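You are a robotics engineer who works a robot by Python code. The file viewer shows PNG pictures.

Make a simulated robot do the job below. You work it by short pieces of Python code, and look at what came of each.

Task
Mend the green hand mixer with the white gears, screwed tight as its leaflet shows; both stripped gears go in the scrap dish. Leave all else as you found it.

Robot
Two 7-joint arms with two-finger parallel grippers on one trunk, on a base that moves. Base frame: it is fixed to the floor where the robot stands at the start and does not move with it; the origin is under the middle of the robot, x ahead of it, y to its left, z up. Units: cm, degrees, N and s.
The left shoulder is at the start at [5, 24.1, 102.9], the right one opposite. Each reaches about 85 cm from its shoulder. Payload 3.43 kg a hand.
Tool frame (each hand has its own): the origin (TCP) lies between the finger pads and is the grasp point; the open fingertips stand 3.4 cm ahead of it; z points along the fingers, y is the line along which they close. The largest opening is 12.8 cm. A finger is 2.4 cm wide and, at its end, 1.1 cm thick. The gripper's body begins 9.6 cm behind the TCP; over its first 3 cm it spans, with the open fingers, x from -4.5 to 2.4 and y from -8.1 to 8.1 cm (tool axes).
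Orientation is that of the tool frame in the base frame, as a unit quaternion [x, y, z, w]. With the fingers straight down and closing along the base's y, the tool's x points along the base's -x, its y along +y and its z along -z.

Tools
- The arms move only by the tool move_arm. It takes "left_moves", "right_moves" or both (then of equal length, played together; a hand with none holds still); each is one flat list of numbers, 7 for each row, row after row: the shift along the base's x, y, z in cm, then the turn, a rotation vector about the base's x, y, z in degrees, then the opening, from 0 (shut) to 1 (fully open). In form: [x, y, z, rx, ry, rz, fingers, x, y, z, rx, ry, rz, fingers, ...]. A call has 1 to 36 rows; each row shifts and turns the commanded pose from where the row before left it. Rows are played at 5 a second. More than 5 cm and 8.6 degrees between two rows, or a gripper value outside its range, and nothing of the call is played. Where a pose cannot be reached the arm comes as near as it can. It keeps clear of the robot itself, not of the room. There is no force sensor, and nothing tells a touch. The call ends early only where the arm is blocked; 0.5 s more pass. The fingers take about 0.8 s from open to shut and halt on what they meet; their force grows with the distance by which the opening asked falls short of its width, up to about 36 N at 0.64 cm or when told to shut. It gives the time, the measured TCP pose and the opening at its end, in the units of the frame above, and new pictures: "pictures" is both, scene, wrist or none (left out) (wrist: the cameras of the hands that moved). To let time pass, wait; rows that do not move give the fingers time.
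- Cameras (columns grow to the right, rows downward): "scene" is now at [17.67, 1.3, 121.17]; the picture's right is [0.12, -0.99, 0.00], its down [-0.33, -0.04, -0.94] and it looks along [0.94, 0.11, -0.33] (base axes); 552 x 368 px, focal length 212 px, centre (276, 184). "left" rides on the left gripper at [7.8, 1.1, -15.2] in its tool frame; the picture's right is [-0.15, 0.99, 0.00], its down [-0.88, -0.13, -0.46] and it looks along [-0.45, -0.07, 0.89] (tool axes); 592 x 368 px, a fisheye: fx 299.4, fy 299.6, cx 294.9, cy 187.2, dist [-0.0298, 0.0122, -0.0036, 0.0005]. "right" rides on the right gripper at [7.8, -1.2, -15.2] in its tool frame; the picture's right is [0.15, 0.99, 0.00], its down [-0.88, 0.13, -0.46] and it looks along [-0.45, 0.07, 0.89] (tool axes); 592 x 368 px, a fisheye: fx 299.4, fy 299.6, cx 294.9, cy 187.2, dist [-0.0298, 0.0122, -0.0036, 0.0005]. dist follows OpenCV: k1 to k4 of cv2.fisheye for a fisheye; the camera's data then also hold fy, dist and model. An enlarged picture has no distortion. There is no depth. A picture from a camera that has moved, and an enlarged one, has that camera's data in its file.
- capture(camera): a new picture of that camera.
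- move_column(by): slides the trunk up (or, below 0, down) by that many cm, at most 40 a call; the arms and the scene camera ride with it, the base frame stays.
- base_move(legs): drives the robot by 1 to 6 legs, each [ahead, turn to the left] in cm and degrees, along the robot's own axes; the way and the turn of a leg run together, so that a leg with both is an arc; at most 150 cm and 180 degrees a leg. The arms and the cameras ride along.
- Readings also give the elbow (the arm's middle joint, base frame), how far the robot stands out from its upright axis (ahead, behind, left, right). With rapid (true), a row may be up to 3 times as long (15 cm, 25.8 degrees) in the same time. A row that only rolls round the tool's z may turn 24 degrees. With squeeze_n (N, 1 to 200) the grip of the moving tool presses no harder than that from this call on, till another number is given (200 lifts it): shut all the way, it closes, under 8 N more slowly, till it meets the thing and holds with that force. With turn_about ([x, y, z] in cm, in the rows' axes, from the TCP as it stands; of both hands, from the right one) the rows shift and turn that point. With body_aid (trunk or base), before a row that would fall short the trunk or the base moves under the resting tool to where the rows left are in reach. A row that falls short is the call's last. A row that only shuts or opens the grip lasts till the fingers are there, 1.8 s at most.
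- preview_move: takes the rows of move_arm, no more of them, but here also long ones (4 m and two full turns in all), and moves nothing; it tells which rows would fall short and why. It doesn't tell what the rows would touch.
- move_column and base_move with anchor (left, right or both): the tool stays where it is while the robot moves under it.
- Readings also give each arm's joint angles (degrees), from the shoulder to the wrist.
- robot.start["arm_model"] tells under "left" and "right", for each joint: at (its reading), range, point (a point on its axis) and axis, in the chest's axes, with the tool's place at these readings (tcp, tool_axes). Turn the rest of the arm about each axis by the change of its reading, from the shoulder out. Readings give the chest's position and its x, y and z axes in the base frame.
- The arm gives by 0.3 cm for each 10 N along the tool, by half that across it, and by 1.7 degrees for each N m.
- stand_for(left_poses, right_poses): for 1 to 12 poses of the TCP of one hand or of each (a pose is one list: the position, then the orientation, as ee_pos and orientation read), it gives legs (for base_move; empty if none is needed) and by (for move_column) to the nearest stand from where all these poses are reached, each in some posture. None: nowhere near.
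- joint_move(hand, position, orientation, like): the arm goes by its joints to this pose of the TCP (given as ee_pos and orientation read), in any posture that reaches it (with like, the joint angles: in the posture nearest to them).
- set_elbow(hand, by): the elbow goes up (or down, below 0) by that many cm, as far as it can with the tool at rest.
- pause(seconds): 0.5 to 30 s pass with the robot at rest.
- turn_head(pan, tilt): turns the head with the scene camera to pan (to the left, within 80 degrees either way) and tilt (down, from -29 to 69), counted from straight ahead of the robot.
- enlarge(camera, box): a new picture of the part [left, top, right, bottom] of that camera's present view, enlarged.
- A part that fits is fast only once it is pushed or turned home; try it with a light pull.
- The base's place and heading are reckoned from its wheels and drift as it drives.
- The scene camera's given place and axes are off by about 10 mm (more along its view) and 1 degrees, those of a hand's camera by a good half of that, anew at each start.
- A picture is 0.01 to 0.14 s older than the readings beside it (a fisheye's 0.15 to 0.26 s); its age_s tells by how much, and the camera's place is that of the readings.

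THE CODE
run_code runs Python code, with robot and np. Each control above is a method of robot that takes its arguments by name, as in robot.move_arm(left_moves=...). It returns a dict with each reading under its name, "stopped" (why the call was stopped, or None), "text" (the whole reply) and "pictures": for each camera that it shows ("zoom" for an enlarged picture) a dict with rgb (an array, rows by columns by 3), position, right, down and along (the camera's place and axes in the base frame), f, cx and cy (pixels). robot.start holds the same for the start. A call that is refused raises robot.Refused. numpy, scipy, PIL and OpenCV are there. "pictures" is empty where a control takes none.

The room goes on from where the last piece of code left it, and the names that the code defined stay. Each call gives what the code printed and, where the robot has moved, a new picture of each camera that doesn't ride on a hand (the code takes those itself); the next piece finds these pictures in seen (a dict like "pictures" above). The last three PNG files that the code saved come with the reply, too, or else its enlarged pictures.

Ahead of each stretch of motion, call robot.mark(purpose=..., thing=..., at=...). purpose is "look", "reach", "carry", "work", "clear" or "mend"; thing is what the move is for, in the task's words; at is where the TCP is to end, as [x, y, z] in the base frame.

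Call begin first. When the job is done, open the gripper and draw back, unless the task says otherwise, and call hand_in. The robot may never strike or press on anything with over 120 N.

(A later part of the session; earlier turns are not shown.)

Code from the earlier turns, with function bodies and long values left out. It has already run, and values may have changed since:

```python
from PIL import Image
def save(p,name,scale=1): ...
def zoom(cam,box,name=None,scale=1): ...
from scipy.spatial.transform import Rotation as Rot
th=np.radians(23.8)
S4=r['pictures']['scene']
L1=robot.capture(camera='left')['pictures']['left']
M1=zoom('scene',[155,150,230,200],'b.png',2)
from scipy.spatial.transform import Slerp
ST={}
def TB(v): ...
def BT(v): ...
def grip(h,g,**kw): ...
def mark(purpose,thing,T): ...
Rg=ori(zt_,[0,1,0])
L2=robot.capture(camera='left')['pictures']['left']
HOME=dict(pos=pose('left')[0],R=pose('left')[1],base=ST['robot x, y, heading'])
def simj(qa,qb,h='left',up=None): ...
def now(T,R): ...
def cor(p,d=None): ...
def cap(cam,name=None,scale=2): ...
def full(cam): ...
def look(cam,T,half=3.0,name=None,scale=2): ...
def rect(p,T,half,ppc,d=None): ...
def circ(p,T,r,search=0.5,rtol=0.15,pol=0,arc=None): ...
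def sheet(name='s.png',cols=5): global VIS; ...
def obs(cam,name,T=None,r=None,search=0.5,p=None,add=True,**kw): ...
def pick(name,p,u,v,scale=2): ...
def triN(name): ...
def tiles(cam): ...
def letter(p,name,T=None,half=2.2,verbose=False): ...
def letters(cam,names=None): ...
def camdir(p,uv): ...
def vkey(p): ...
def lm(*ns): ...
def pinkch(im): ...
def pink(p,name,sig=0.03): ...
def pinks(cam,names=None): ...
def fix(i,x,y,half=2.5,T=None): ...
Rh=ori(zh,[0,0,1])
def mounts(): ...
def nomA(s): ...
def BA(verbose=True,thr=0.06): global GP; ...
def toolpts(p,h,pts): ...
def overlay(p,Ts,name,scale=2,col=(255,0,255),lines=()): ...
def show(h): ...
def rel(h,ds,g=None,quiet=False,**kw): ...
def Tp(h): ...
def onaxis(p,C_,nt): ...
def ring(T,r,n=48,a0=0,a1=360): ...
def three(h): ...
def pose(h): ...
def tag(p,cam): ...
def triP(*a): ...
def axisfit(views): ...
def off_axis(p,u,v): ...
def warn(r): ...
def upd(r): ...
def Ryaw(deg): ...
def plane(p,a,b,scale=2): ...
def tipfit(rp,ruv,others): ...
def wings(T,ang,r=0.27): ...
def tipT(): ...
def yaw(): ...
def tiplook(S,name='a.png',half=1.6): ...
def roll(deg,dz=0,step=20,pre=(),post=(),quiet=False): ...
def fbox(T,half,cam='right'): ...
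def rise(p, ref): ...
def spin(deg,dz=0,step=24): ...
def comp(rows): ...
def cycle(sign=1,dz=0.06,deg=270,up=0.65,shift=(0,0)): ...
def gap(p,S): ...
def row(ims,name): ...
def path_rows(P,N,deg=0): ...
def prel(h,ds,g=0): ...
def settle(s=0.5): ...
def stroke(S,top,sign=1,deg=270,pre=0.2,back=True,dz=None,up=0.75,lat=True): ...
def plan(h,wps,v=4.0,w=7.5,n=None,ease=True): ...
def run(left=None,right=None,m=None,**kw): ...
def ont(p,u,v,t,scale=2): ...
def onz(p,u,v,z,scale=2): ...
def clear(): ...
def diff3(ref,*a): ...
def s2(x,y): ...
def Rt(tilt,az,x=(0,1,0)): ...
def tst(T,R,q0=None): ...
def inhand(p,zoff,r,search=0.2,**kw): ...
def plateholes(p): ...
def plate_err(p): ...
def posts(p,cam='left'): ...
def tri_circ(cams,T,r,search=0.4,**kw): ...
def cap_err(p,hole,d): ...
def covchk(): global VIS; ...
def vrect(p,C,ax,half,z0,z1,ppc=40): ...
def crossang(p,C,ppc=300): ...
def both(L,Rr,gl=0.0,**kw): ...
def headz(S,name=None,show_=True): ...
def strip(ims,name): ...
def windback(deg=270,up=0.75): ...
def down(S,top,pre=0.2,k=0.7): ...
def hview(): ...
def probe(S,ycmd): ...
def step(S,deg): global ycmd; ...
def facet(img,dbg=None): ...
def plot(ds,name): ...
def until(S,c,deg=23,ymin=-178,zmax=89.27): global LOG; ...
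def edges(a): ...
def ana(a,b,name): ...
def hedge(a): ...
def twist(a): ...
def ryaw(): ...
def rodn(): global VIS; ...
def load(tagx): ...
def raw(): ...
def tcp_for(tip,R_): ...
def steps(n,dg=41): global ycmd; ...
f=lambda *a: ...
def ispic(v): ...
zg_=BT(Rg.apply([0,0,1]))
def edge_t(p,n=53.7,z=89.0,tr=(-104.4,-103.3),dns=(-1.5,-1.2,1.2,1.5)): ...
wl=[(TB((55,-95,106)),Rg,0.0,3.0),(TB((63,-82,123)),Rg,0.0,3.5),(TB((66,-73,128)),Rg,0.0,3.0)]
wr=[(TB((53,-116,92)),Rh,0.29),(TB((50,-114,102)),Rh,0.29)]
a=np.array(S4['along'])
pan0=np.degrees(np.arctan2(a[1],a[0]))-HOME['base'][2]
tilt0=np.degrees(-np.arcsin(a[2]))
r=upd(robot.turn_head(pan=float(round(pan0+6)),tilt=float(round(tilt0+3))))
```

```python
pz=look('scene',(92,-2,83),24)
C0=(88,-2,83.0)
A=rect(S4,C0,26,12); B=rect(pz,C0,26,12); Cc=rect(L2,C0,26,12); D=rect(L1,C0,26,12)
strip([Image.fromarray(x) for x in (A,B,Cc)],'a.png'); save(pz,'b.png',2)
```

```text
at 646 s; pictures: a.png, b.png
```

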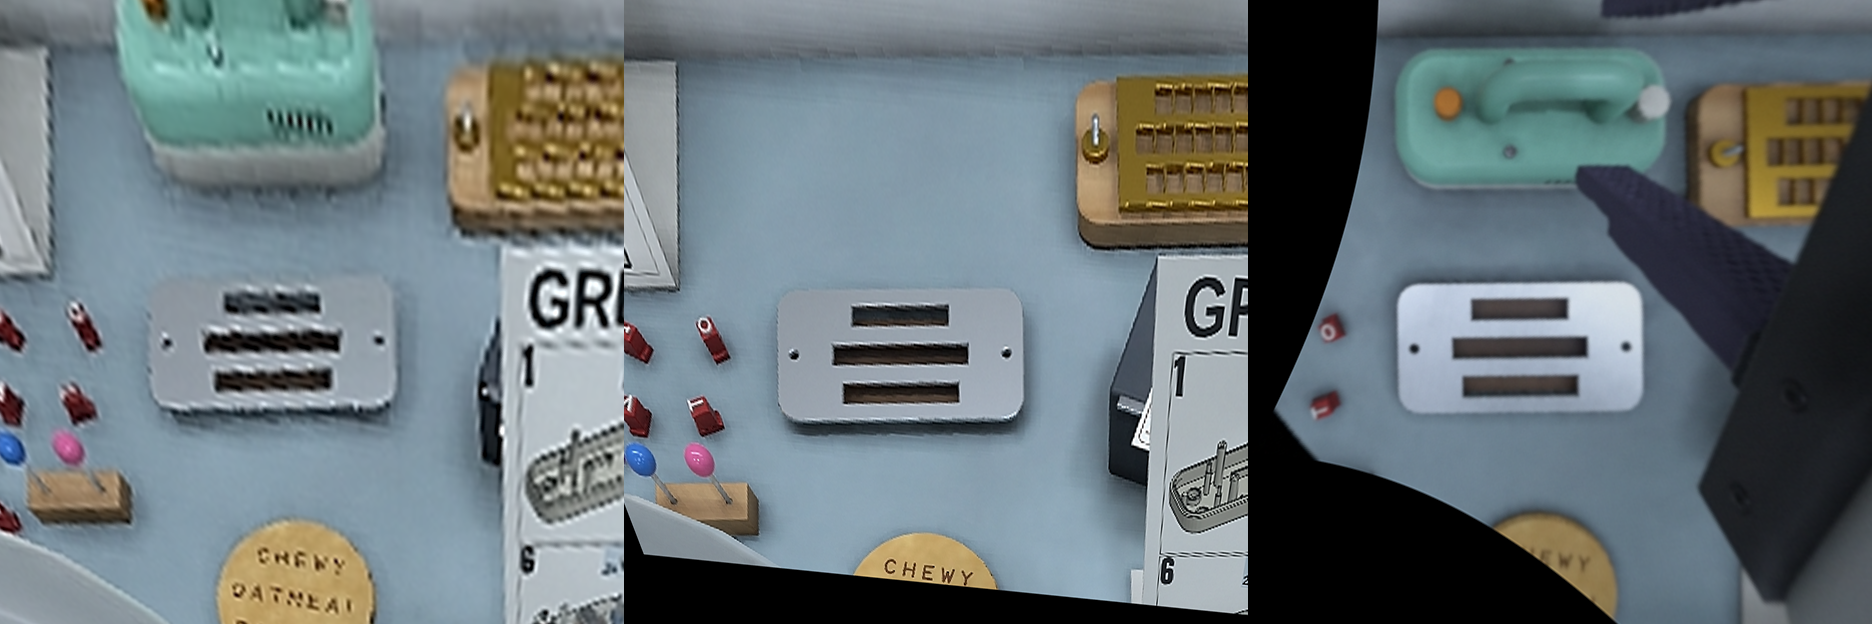

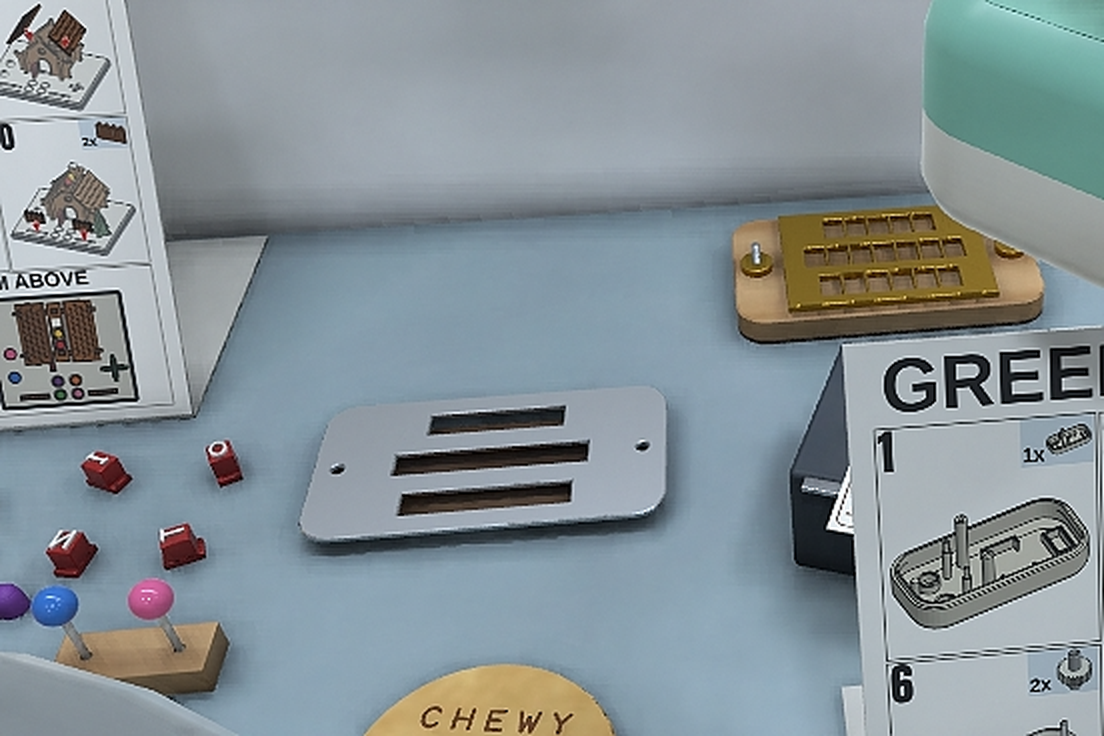

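```python
PL=np.array([101.04,-0.17,95.55]); Rnow=pose('left')[1]; Rq=Slerp([0,1],Rot.concatenate([Rnow,Rg]))
wl=[(TB((76,-12,127)),Rq(0.6),0.0,3.5),(TB((91,-2.5,117)),Rg,0.0,3.5),(TB((99.5,-0.3,104)),Rg,0.0,3.2),(TB(PL+[0,0,1.5]),Rg,0.0,2.0)]
run(left=wl,m=('carry','mixer',PL)); settle(); show('left'); print(clear())
L6=cap('left','a.png'); pz=look('scene',(98,-2,88),20,'b.png',2)
strip([Image.fromarray(rect(x,(95,-2,83.0),18,18)) for x in (L2,L6)],'c.png')
```

```text
23 rows every row is in reach
left T [101.09 -0.28 97.04] z [0.422 -0.002 -0.906] x [0.003 1.000 -0.001] gap 1.8 q [108 76 -123 62 86 -58 -51] elb [65 14 124] t 651.3
left T [101.07 -0.28 97.01] z [0.422 -0.002 -0.906] x [0.004 1.000 -0.000] gap 1.8 q [108 76 -123 62 86 -58 -51] elb [65 14 124] t 651.8
32.0
at 652 s; pictures: scene, a.png, b.png, c.png
```

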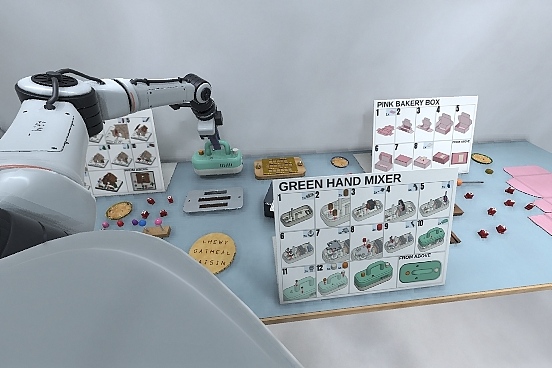

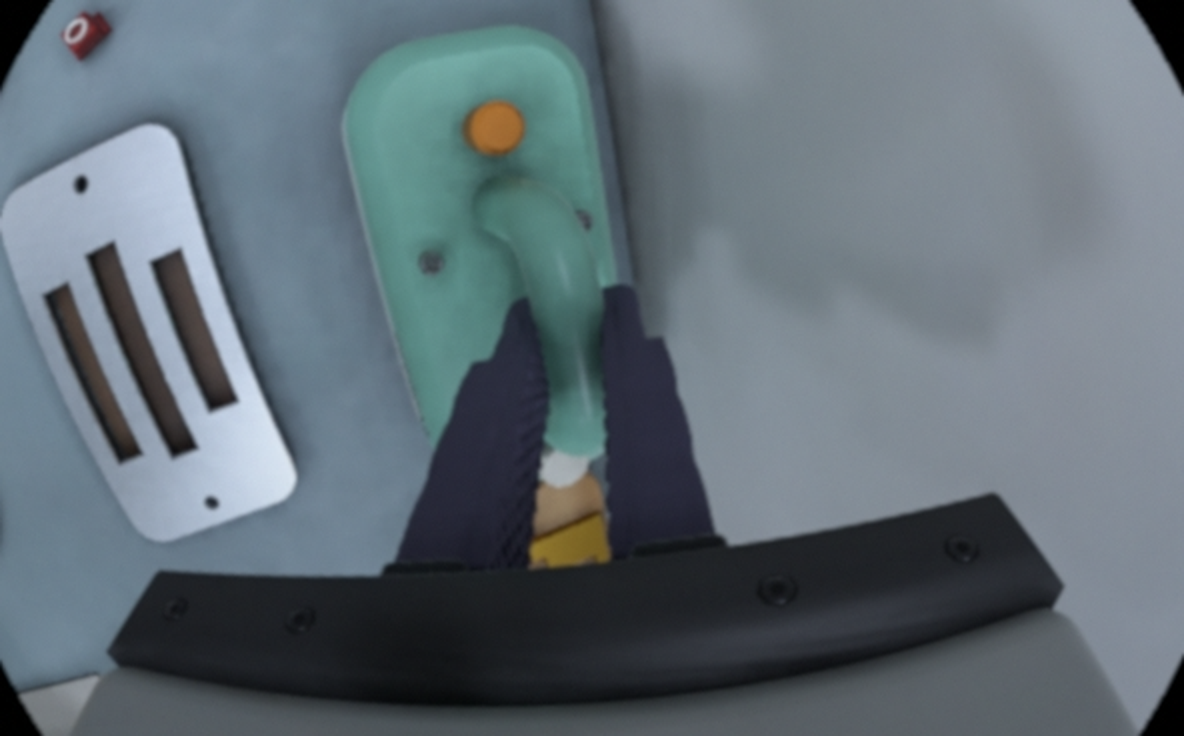

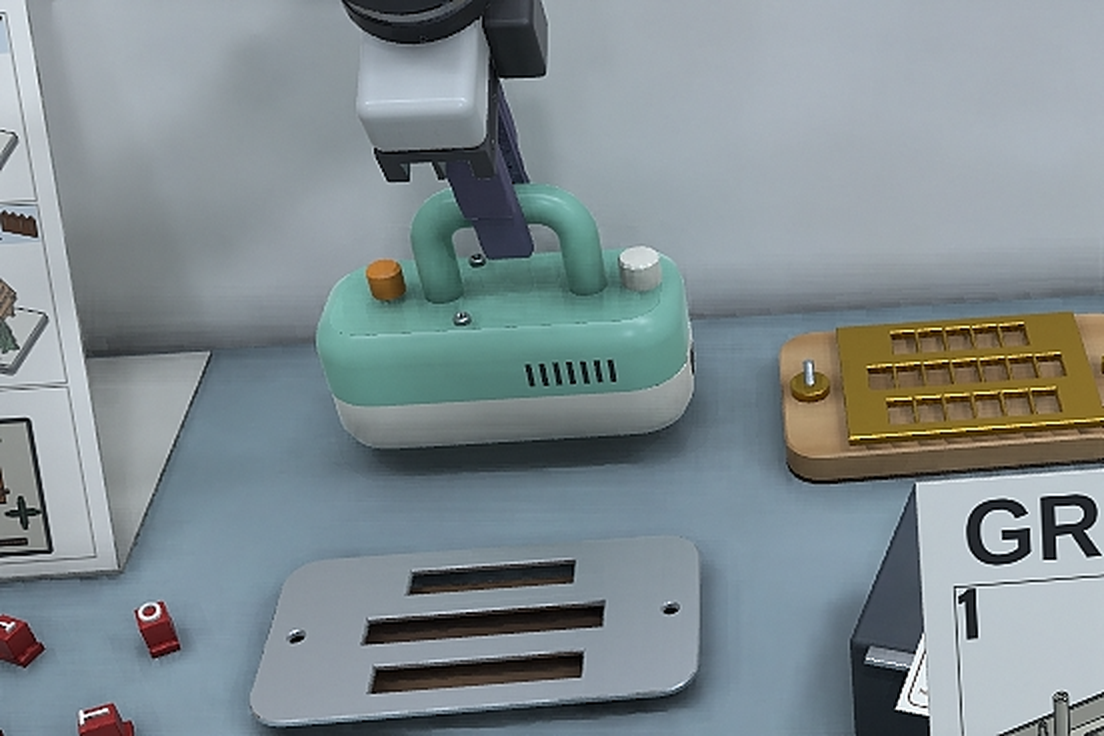

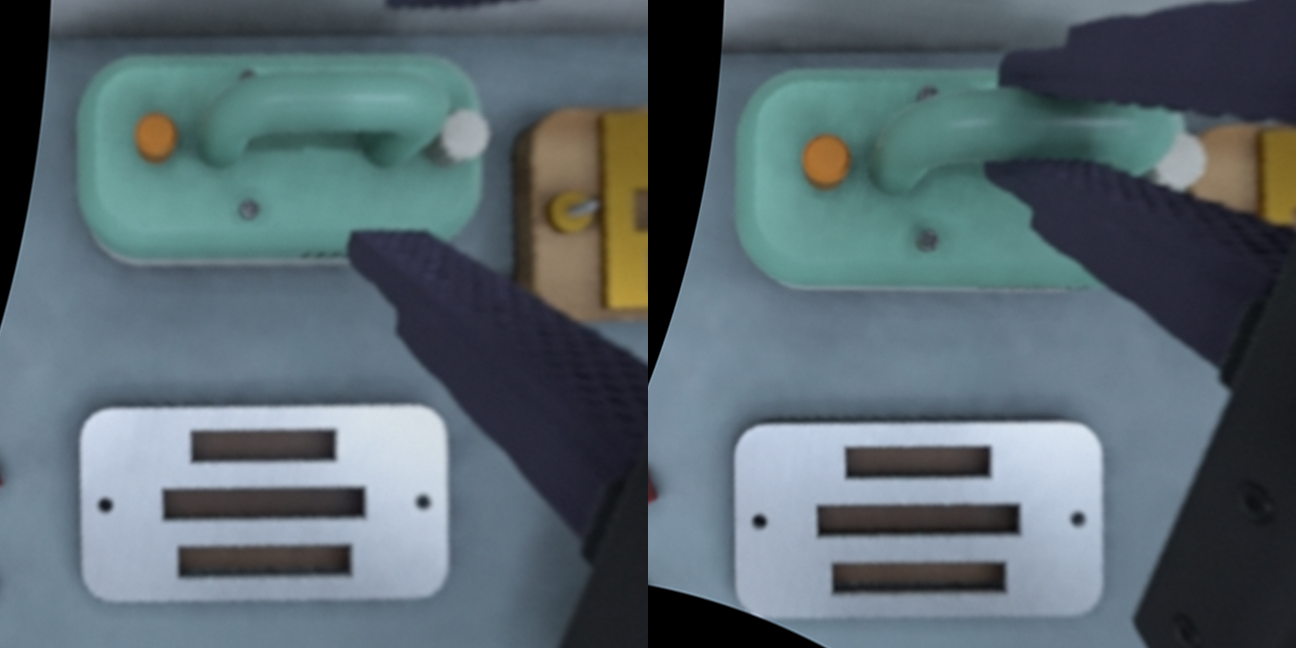

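```python
rel('left',[(0,0.05,-0.6),(0,0,-0.5),(0,0,-0.3),(0,0,-0.15),(0,0,0)]); settle(); show('left')
mark('clear','mixer',(82,-2,115))
grip('left',0.36); P=Tp('left'); show('left')
wl=[(TB(P-zg_*5.5),Rg,0.36,2.4),(TB((92,-0.8,108)),Rg,0.7),(TB((82,-2,115)),Rg,1.0)]
run(left=wl); settle()
look('scene',(101.4,-0.2,88),13,'a.png',2); look('left',(101.4,-0.2,88),12,'b.png',2); cap('scene','c.png')
```

```text
left T [101.03 -0.17 95.61] z [0.422 -0.002 -0.906] x [0.004 1.000 -0.000] gap 1.8 q [106 75 -123 62 86 -56 -51] elb [66 14 124] t 653.1
left T [101.04 -0.18 95.60] z [0.422 -0.001 -0.906] x [0.003 1.000 0.001] gap 1.8 q [106 75 -123 62 86 -56 -51] elb [65 14 123] t 653.6
left gap 4.6 None
left T [101.04 -0.16 95.46] z [0.423 -0.000 -0.906] x [0.002 1.000 0.001] gap 4.6 q [105 75 -123 61 87 -56 -51] elb [66 14 124] t 655.2
9 rows every row is in reach
left T [81.98 -1.83 114.89] z [0.429 0.004 -0.903] x [-0.004 1.000 0.002] gap 12.78 q [128 93 -99 110 74 -107 -31] elb [61 22 122] t 657.4
at 658 s; pictures: scene, a.png, b.png, c.png
```

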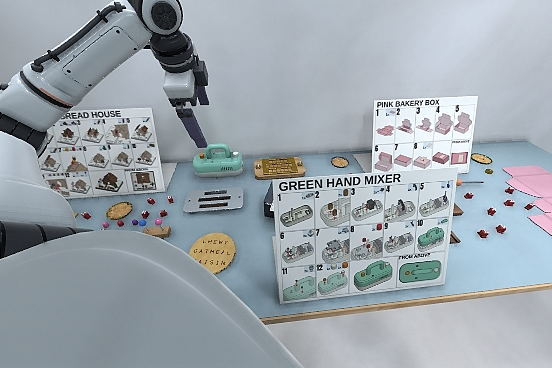

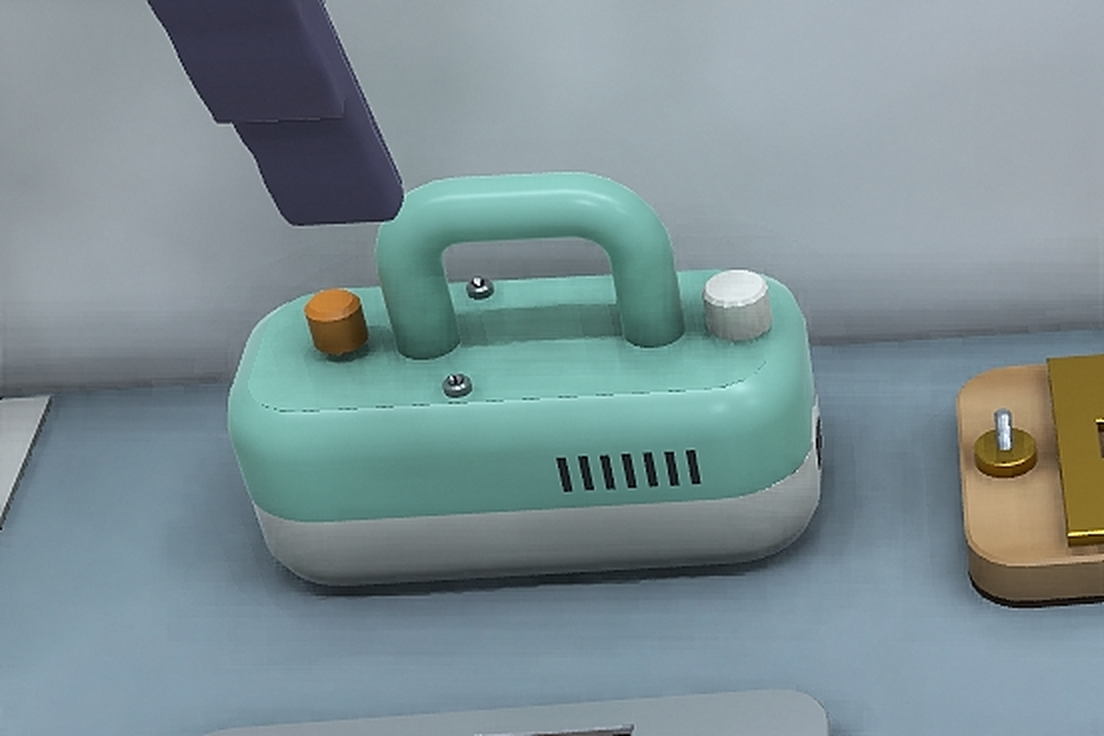

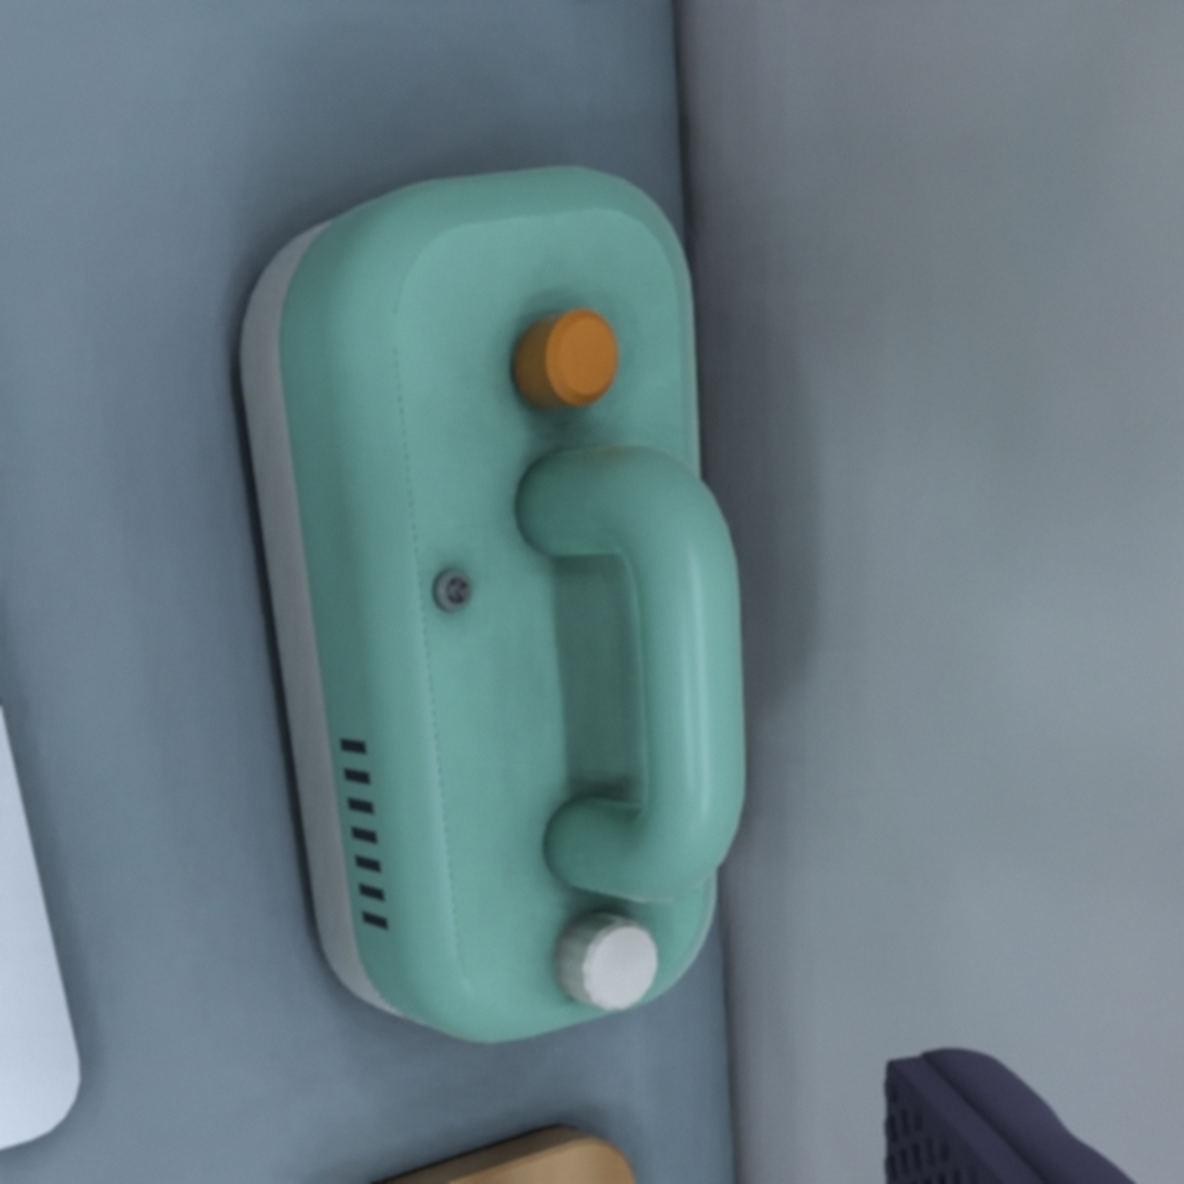

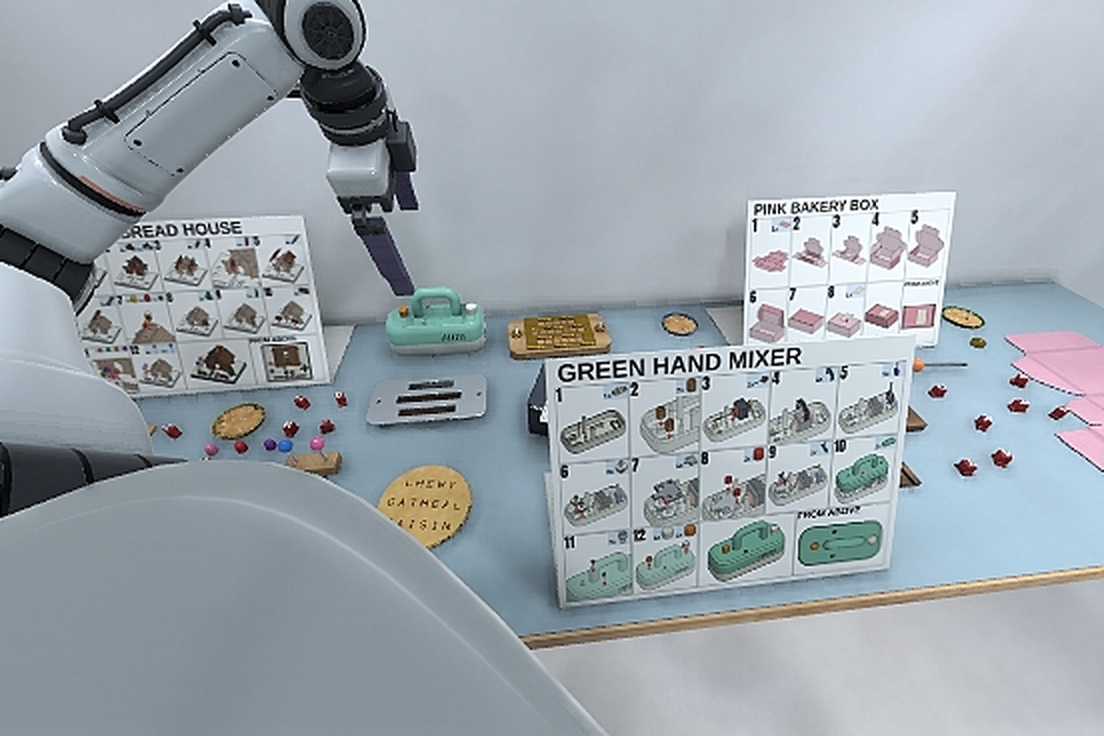

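```python
pz=look('scene',(101.4,-0.2,88),10)
strip([vrect(M1,(102.4,0.2),(0,-1),11,80,98,42),vrect(pz,(101.45,-0.1),(0,-1),11,80,98,42)],'a.png')
zoom('scene',[275,250,365,310],'b.png',2)
look('left',(87.5,-48.5,83),9,'c.png',2)
```

```text
at 658 s; pictures: a.png, b.png, c.png
```

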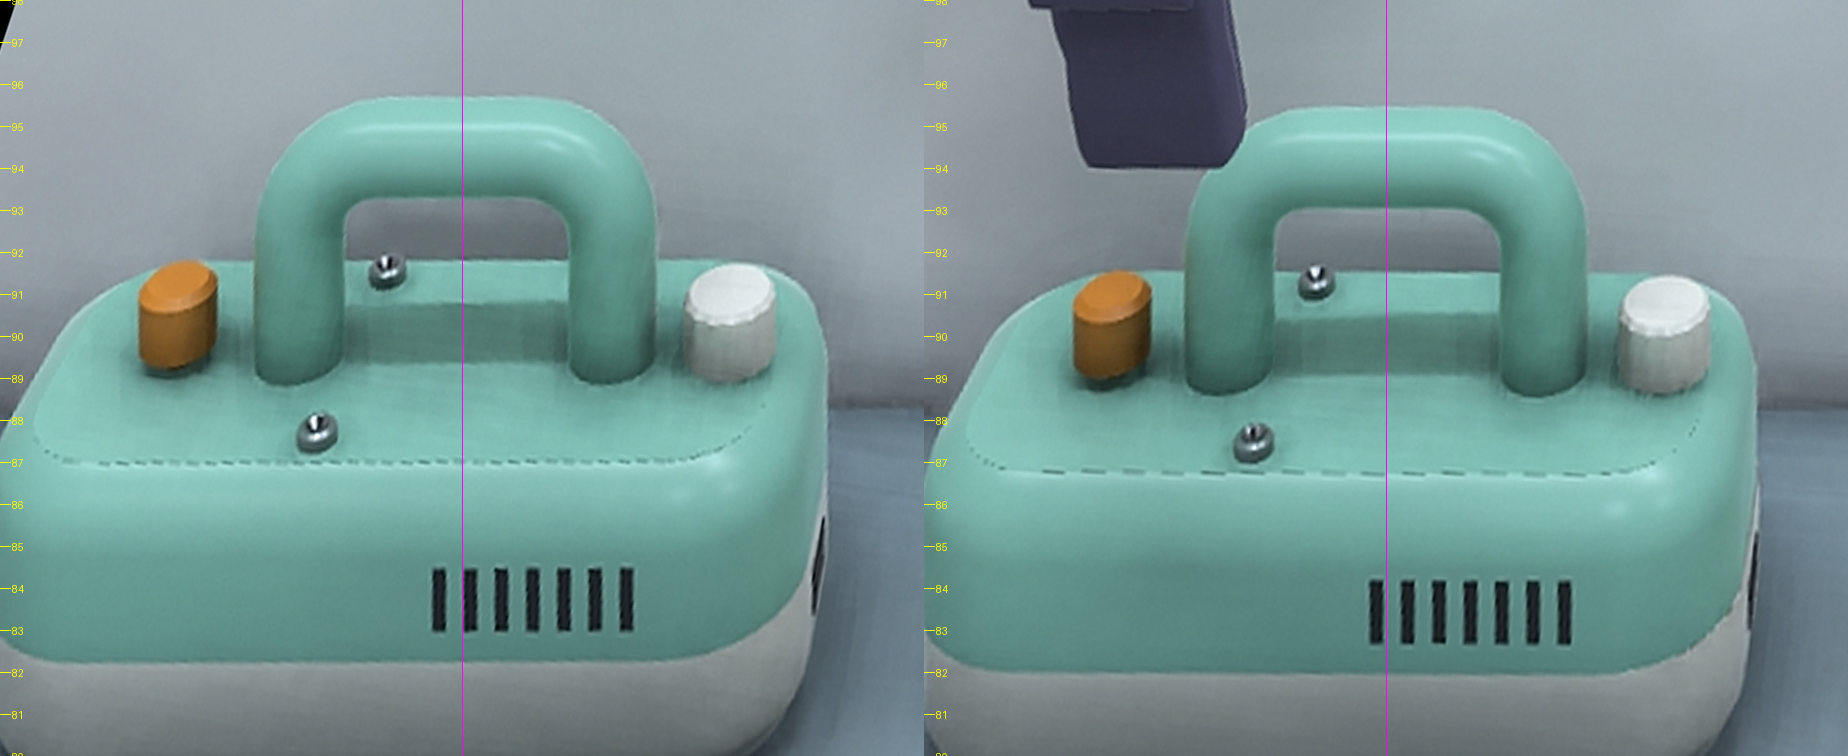

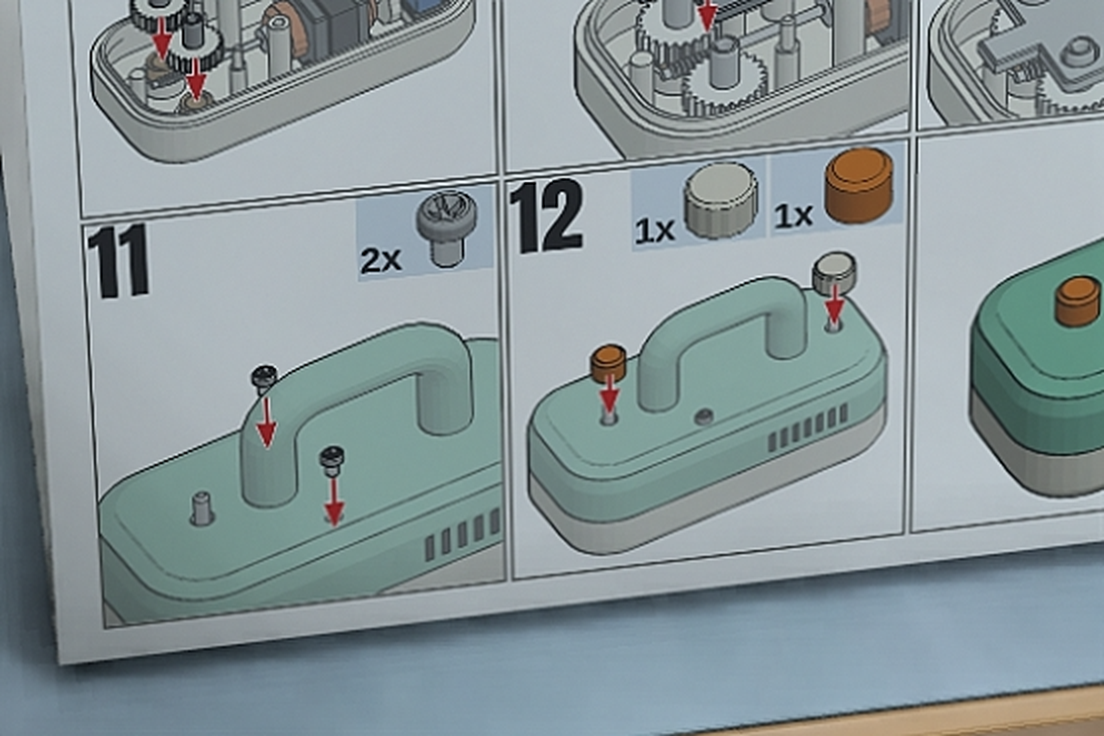

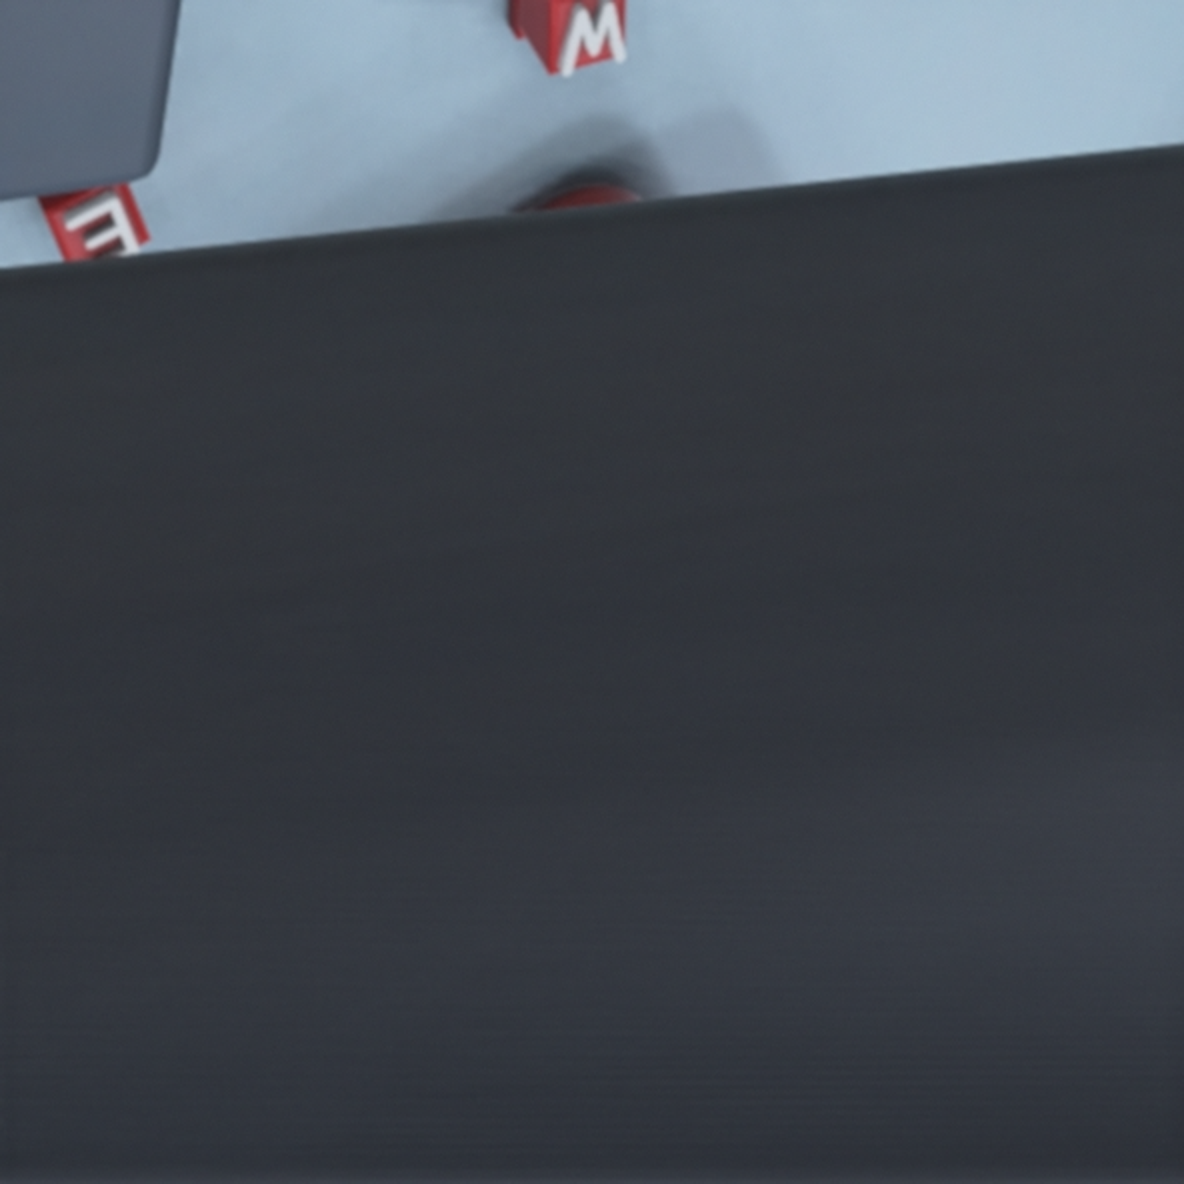

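Request:
hand_in()

```text
Handed in.
```

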